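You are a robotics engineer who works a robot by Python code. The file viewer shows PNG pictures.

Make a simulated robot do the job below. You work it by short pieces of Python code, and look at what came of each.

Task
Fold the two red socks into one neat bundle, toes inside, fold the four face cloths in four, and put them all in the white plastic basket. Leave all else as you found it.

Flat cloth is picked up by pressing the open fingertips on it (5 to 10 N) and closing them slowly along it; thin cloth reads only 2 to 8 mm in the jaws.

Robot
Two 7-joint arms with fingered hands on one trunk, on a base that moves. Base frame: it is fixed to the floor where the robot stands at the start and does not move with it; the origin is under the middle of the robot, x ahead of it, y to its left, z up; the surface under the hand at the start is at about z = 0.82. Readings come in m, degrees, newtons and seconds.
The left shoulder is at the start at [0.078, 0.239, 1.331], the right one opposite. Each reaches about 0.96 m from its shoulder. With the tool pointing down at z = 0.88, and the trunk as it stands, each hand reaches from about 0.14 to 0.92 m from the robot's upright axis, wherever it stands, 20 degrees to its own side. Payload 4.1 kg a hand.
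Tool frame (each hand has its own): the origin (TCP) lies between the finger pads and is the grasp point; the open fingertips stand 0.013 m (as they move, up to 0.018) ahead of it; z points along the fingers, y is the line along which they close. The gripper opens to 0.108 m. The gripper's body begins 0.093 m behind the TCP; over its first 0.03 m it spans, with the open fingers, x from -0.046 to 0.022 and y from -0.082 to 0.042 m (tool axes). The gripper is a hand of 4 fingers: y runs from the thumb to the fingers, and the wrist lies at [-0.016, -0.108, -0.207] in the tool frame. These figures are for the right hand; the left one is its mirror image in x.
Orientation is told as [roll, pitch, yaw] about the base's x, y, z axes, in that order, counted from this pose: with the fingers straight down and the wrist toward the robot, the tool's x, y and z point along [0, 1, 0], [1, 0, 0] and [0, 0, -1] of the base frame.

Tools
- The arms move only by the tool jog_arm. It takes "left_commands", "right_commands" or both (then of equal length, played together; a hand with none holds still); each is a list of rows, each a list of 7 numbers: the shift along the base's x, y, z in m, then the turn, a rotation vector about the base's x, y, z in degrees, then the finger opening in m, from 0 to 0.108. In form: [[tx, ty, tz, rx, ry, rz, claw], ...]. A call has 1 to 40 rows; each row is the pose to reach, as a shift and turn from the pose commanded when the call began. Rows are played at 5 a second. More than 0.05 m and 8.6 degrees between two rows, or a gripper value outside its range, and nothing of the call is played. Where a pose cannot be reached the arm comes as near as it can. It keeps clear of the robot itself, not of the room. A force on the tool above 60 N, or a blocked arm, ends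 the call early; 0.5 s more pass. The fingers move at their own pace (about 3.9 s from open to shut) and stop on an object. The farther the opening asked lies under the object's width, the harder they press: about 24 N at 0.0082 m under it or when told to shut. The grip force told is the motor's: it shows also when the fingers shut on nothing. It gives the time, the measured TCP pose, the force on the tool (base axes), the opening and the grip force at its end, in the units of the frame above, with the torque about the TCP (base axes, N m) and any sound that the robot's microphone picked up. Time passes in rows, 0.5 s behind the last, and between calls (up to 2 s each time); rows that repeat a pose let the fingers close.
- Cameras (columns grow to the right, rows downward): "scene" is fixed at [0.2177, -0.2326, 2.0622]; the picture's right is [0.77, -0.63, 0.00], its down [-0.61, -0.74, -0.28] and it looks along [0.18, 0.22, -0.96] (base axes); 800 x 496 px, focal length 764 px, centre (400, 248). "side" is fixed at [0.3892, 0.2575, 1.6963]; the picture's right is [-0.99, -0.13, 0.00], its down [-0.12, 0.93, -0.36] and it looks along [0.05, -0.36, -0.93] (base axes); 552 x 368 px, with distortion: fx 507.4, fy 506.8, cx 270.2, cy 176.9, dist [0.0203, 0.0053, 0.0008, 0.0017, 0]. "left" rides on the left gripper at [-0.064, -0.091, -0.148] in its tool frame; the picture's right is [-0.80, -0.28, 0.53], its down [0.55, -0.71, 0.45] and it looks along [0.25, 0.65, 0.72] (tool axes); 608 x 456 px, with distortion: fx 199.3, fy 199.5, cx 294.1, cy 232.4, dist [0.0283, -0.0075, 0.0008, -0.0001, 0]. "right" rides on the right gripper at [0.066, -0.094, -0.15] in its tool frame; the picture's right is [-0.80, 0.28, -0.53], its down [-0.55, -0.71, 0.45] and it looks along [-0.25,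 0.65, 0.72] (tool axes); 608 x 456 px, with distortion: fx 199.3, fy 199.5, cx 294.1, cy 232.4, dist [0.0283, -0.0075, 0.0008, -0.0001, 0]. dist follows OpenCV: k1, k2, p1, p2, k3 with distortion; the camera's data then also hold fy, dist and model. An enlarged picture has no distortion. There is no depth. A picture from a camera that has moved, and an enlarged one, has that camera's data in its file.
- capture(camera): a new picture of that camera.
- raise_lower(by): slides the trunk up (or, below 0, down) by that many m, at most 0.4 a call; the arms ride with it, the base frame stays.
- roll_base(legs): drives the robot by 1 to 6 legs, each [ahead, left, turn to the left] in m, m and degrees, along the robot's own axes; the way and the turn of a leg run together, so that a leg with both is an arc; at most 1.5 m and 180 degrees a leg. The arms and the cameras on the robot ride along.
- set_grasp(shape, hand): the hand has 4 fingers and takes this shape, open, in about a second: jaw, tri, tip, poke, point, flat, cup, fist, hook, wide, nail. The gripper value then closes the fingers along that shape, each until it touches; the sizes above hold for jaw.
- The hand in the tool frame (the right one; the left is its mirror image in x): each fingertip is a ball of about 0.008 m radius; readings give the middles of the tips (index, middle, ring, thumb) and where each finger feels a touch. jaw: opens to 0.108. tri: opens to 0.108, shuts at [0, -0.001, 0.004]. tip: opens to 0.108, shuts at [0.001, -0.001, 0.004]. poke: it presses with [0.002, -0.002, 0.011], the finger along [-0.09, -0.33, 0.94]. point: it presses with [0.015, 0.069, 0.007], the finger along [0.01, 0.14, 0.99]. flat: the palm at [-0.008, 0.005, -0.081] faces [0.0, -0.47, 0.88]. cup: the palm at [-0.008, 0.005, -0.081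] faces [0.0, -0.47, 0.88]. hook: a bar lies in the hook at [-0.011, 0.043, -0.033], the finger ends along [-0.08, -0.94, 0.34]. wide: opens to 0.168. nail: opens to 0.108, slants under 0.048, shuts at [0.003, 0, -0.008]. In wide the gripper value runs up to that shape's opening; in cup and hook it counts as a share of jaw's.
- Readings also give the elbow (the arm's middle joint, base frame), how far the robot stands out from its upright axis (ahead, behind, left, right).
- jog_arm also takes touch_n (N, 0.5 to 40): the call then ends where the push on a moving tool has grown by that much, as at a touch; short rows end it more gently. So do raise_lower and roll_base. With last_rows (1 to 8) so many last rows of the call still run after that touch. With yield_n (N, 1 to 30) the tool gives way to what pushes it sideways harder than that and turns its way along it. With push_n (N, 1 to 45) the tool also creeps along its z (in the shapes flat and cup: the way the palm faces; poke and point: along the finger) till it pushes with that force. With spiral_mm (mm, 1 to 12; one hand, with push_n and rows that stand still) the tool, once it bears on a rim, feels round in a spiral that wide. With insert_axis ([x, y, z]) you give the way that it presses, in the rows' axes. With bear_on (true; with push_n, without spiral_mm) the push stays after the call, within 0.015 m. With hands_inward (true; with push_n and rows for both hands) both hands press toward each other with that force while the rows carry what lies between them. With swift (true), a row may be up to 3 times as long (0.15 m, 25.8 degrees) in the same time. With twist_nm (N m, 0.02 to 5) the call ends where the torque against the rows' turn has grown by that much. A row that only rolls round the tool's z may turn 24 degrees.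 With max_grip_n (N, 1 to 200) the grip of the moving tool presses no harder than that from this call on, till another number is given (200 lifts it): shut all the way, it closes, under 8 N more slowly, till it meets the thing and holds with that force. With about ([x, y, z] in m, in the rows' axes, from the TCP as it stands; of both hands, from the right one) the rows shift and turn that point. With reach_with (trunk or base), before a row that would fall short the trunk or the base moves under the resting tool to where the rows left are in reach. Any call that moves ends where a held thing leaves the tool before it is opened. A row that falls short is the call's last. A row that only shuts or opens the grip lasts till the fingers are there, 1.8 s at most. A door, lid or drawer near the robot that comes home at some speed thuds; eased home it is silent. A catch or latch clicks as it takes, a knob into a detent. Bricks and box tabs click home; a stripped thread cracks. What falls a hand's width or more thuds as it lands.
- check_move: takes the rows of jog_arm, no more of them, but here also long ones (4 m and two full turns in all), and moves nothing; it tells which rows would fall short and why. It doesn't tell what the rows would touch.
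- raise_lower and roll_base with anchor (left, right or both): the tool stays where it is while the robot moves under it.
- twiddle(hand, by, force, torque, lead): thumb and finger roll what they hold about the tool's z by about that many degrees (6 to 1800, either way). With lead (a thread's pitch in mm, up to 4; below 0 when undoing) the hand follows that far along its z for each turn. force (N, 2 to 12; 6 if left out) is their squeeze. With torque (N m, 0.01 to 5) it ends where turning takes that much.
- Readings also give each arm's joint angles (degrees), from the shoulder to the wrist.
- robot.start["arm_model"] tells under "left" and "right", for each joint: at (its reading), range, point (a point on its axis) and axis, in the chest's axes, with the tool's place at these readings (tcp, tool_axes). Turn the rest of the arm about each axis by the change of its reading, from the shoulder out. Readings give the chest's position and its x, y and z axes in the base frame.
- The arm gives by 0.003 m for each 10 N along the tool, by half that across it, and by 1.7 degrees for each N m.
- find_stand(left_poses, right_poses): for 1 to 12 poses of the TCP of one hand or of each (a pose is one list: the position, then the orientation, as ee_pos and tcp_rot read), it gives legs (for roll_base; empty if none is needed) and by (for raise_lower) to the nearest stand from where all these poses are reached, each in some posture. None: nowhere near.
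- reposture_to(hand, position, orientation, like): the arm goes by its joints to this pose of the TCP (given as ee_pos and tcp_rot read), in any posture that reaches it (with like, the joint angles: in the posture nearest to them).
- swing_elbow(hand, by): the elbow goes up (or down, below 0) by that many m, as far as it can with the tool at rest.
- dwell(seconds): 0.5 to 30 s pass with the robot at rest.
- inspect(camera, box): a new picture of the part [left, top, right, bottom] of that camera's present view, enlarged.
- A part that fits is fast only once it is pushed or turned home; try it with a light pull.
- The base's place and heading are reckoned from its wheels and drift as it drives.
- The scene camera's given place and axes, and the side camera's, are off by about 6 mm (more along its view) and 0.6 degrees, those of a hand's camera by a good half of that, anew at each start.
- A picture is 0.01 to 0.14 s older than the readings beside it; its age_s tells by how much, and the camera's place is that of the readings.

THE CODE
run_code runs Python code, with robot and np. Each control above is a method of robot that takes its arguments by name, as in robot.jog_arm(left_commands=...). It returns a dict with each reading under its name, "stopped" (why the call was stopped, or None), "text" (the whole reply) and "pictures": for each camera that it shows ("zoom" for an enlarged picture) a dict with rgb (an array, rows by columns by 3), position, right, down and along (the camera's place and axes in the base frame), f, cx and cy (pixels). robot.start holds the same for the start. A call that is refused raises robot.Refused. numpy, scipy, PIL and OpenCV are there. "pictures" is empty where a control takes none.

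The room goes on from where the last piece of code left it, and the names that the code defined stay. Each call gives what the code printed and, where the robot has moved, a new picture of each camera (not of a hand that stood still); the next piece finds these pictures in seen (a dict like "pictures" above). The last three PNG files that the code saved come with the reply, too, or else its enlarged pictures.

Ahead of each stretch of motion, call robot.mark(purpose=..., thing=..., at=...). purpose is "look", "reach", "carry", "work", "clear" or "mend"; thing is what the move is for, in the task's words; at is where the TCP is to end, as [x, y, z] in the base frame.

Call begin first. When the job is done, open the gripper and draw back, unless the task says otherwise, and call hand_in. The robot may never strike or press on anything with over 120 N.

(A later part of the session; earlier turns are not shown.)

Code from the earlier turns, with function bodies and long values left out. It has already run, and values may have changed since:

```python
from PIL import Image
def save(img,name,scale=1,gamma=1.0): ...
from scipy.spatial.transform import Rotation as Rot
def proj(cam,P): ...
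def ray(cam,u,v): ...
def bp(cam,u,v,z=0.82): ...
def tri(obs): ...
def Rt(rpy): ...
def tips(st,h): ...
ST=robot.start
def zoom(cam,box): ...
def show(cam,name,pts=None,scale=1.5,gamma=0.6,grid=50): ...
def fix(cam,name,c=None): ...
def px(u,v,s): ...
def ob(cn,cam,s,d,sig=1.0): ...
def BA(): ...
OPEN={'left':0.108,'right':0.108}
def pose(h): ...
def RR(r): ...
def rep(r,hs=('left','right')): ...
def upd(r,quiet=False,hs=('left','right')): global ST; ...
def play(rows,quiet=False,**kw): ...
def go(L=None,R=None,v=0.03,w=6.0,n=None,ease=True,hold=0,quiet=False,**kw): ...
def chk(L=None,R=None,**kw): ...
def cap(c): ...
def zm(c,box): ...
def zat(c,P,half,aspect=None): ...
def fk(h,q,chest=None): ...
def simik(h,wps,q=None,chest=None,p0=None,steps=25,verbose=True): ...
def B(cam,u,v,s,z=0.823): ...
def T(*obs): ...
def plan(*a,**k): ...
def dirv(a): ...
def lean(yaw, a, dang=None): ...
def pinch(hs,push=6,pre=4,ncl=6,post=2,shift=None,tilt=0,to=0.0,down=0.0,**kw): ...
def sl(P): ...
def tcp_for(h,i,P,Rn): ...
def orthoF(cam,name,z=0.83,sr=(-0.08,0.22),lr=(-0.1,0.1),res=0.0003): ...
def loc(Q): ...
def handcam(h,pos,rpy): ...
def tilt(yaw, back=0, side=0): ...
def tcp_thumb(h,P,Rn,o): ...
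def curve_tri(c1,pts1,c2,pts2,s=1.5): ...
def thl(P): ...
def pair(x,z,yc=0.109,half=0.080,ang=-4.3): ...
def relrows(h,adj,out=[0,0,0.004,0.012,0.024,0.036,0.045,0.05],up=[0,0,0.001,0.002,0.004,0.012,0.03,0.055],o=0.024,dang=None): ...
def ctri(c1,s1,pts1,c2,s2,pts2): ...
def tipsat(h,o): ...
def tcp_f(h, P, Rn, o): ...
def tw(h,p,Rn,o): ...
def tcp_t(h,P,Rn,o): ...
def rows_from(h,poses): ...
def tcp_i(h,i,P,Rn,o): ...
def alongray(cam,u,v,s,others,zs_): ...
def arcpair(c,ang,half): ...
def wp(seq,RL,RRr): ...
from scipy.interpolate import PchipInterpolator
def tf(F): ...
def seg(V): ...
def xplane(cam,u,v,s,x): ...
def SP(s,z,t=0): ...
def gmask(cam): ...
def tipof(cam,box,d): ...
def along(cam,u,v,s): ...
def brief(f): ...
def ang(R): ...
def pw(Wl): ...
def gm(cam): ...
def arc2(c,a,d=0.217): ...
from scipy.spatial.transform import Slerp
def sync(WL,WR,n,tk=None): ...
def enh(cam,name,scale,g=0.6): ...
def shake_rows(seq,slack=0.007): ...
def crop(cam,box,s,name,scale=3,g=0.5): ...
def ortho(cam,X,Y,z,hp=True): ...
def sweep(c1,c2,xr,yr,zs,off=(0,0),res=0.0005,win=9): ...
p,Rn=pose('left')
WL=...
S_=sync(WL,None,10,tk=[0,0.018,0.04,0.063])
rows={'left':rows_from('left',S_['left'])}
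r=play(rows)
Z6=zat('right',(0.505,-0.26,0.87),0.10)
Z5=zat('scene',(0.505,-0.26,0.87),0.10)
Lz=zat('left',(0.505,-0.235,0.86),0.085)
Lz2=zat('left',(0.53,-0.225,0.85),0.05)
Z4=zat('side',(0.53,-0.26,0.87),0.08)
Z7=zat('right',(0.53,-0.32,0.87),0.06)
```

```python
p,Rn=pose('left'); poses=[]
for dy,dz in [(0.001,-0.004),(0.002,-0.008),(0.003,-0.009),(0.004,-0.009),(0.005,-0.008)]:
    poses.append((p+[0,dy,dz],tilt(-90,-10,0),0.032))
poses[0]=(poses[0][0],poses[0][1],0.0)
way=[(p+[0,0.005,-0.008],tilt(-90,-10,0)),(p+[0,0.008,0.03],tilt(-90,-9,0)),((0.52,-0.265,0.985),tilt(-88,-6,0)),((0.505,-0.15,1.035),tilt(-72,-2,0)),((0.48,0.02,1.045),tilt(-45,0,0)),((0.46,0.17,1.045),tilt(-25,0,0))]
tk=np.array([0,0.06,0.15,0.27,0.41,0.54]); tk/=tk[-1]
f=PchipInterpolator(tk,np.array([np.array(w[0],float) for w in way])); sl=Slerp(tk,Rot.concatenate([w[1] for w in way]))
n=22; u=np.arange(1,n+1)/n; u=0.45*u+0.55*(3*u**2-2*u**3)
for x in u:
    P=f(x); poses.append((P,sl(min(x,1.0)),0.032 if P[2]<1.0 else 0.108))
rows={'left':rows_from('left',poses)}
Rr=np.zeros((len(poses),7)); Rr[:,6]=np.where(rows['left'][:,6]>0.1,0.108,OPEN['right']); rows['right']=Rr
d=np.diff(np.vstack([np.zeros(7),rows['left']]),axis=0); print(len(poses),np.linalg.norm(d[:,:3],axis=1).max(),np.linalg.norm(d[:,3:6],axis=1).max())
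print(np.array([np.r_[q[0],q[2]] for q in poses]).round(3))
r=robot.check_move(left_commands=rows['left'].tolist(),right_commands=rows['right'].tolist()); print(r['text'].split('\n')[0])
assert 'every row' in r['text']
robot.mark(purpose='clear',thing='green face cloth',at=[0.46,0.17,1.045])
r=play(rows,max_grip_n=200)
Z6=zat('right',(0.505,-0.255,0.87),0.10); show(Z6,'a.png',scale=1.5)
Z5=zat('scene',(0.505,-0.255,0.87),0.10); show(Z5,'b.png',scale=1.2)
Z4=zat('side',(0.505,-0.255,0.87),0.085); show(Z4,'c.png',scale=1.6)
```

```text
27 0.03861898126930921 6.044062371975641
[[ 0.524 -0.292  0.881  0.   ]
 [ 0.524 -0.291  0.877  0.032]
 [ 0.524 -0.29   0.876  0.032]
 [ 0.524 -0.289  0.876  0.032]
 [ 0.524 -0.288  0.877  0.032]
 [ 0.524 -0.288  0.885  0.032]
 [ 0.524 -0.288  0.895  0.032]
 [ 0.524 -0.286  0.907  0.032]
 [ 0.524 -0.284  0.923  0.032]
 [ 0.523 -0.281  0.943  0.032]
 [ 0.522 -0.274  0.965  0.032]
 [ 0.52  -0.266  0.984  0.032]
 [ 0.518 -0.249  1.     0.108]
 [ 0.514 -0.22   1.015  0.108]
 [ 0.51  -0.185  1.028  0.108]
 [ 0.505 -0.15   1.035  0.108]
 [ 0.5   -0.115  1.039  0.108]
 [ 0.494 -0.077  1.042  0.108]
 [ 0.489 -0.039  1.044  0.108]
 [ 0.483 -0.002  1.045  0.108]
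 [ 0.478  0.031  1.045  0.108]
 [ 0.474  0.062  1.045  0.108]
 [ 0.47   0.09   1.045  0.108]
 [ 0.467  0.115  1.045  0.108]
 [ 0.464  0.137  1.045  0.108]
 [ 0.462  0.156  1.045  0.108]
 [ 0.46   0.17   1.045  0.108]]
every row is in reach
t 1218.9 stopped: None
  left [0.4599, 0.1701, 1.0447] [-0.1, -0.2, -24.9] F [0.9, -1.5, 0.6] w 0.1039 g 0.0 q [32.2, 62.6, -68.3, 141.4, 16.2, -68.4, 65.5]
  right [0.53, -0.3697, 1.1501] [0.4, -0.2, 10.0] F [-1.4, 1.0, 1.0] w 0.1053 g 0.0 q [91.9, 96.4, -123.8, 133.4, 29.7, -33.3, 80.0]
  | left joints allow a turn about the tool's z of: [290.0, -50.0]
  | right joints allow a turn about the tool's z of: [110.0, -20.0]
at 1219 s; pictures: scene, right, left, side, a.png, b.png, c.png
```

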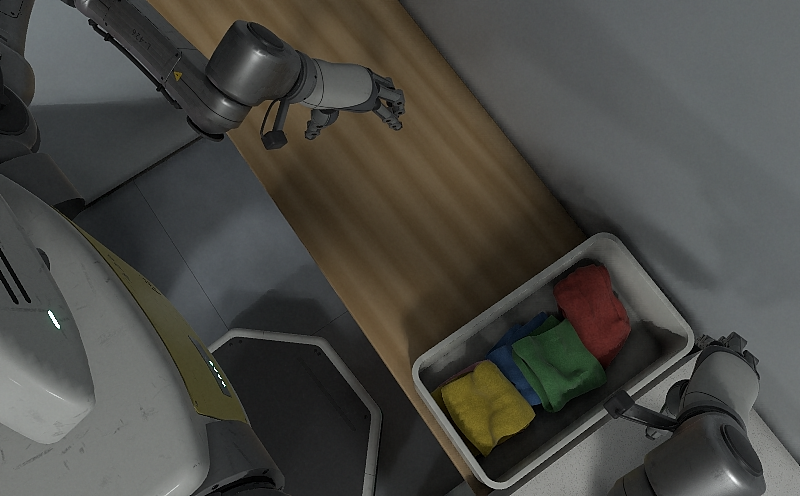

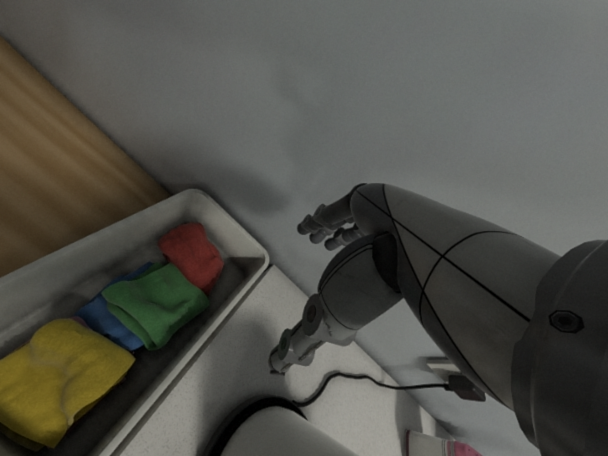

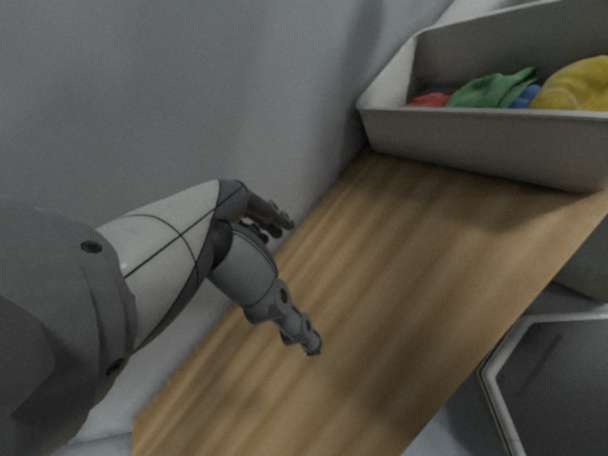

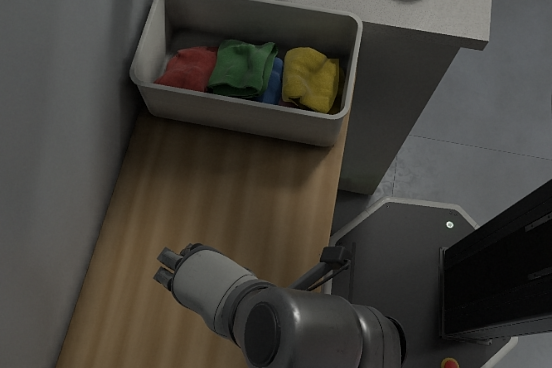

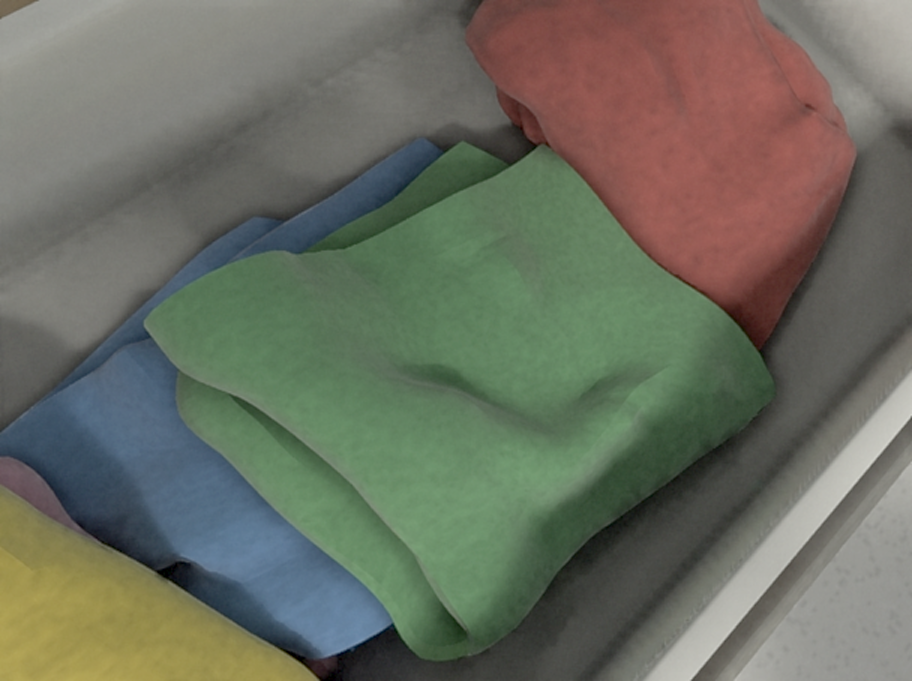

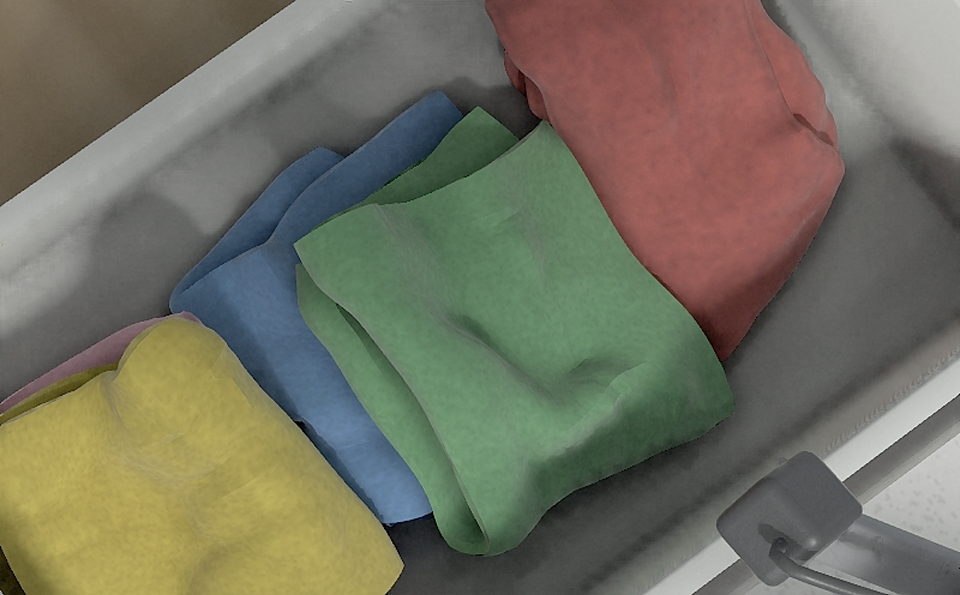

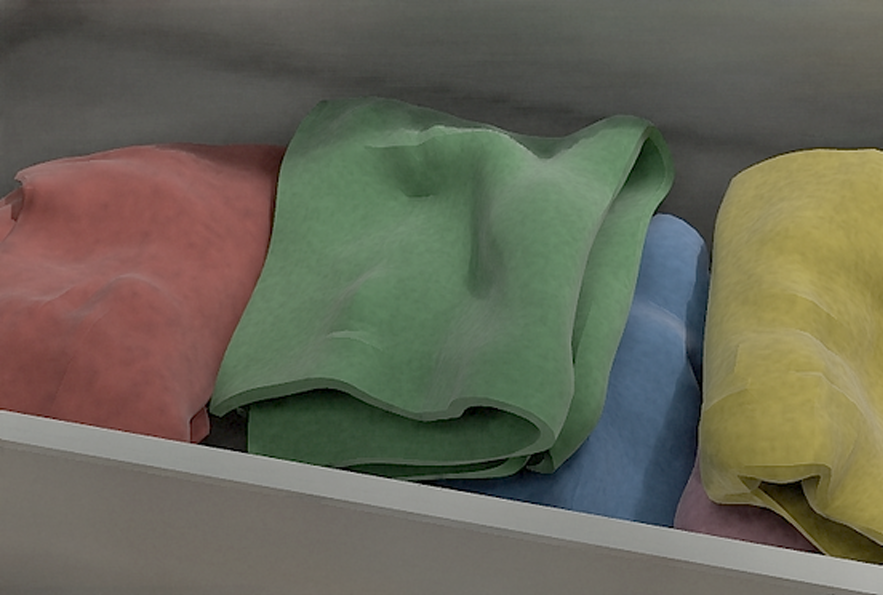

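```python
print('green top corner',T((Z6,541,145,1.5),(Z5,542,121,1.2),(Z4,211,413,1.6)))
print('green inner corner',T((Z6,463,142,1.5),(Z5,477,106,1.2)))
print('green near corner',T((Z6,145,322,1.5),(Z5,294,243,1.2),(Z4,548,445,1.6)))
print('green fold far',T((Z6,774,392,1.5),(Z5,733,412,1.2)),'fold near',T((Z6,465,650,1.5),(Z5,487,548,1.2),(Z4,650,125,1.6)))
Cs=cap('scene'); Cd=cap('side')
g=lambda im:((np.asarray(im).astype(np.float32)/255)**0.6*255).astype(np.uint8)
Image.fromarray(np.vstack([g(robot.start['pictures']['scene']['rgb']),g(Cs['rgb'])])).save('a.png')
Image.fromarray(np.hstack([g(robot.start['pictures']['side']['rgb']),g(Cd['rgb'])])).save('b.png')
Z8=zat('scene',(0.49,-0.25,0.87),0.16); show(Z8,'c.png',scale=1.2)
```

```text
green top corner (array([ 0.5694, -0.2233,  0.8454]), np.float64(1.5))
green inner corner (array([ 0.5558, -0.2055,  0.8433]), np.float64(0.8))
green near corner (array([ 0.4658, -0.2024,  0.8854]), np.float64(1.8))
green fold far (array([ 0.5426, -0.3356,  0.8827]), np.float64(2.0)) fold near (array([ 0.4512, -0.3178,  0.8748]), np.float64(2.1))
at 1219 s; pictures: a.png, b.png, c.png
```

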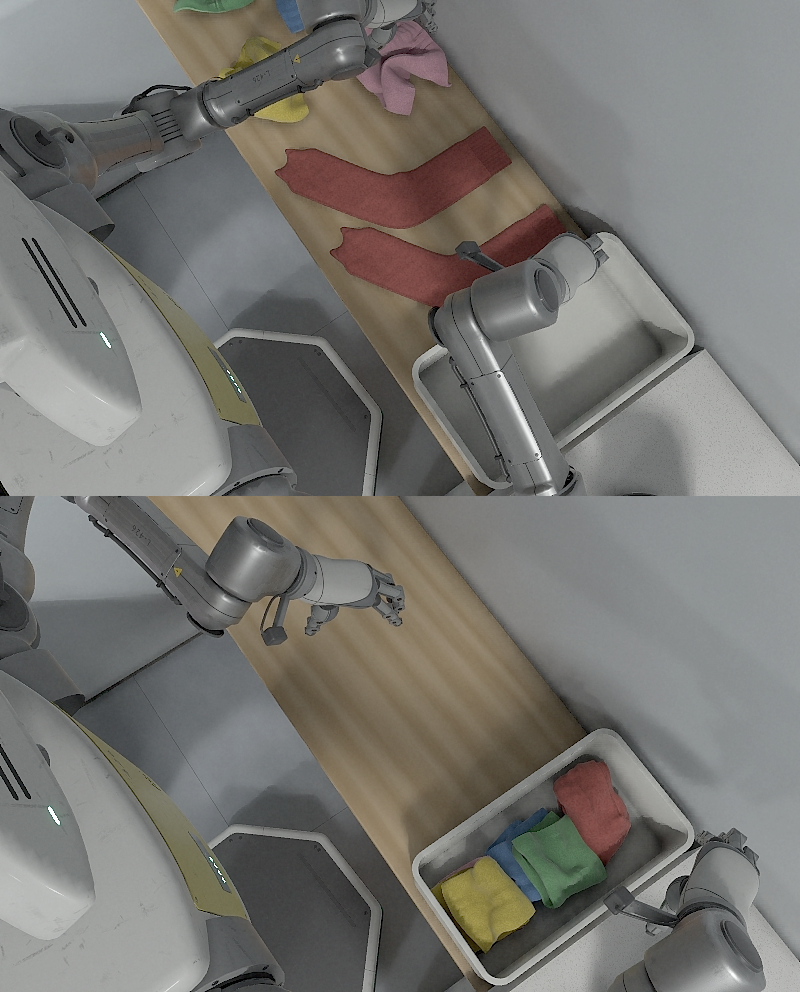

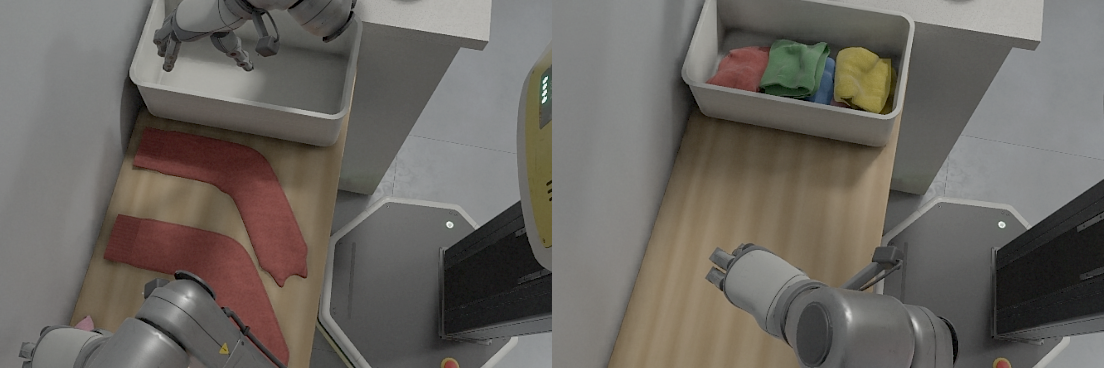

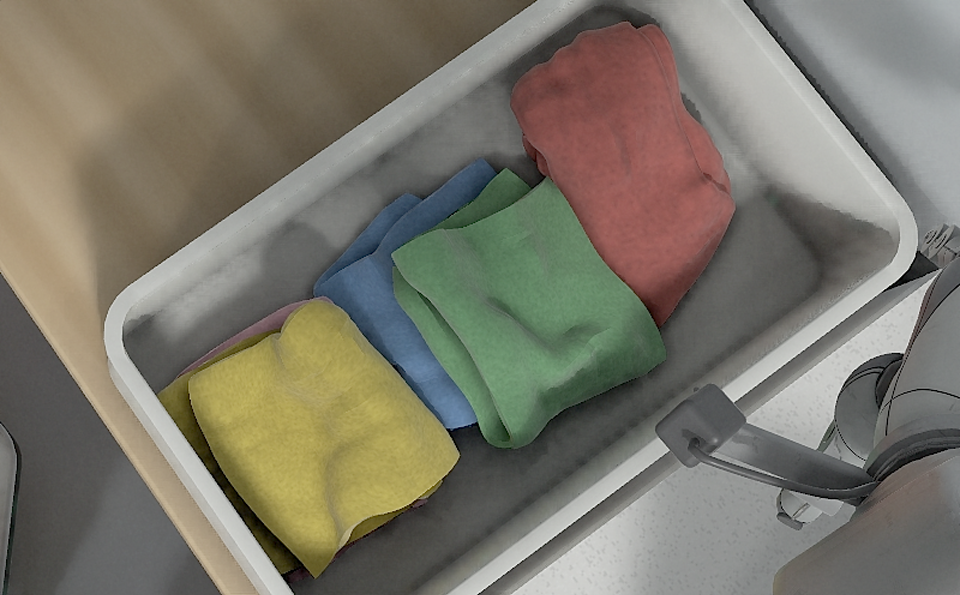

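Request:
hand_in()

```text
Handed in.
```

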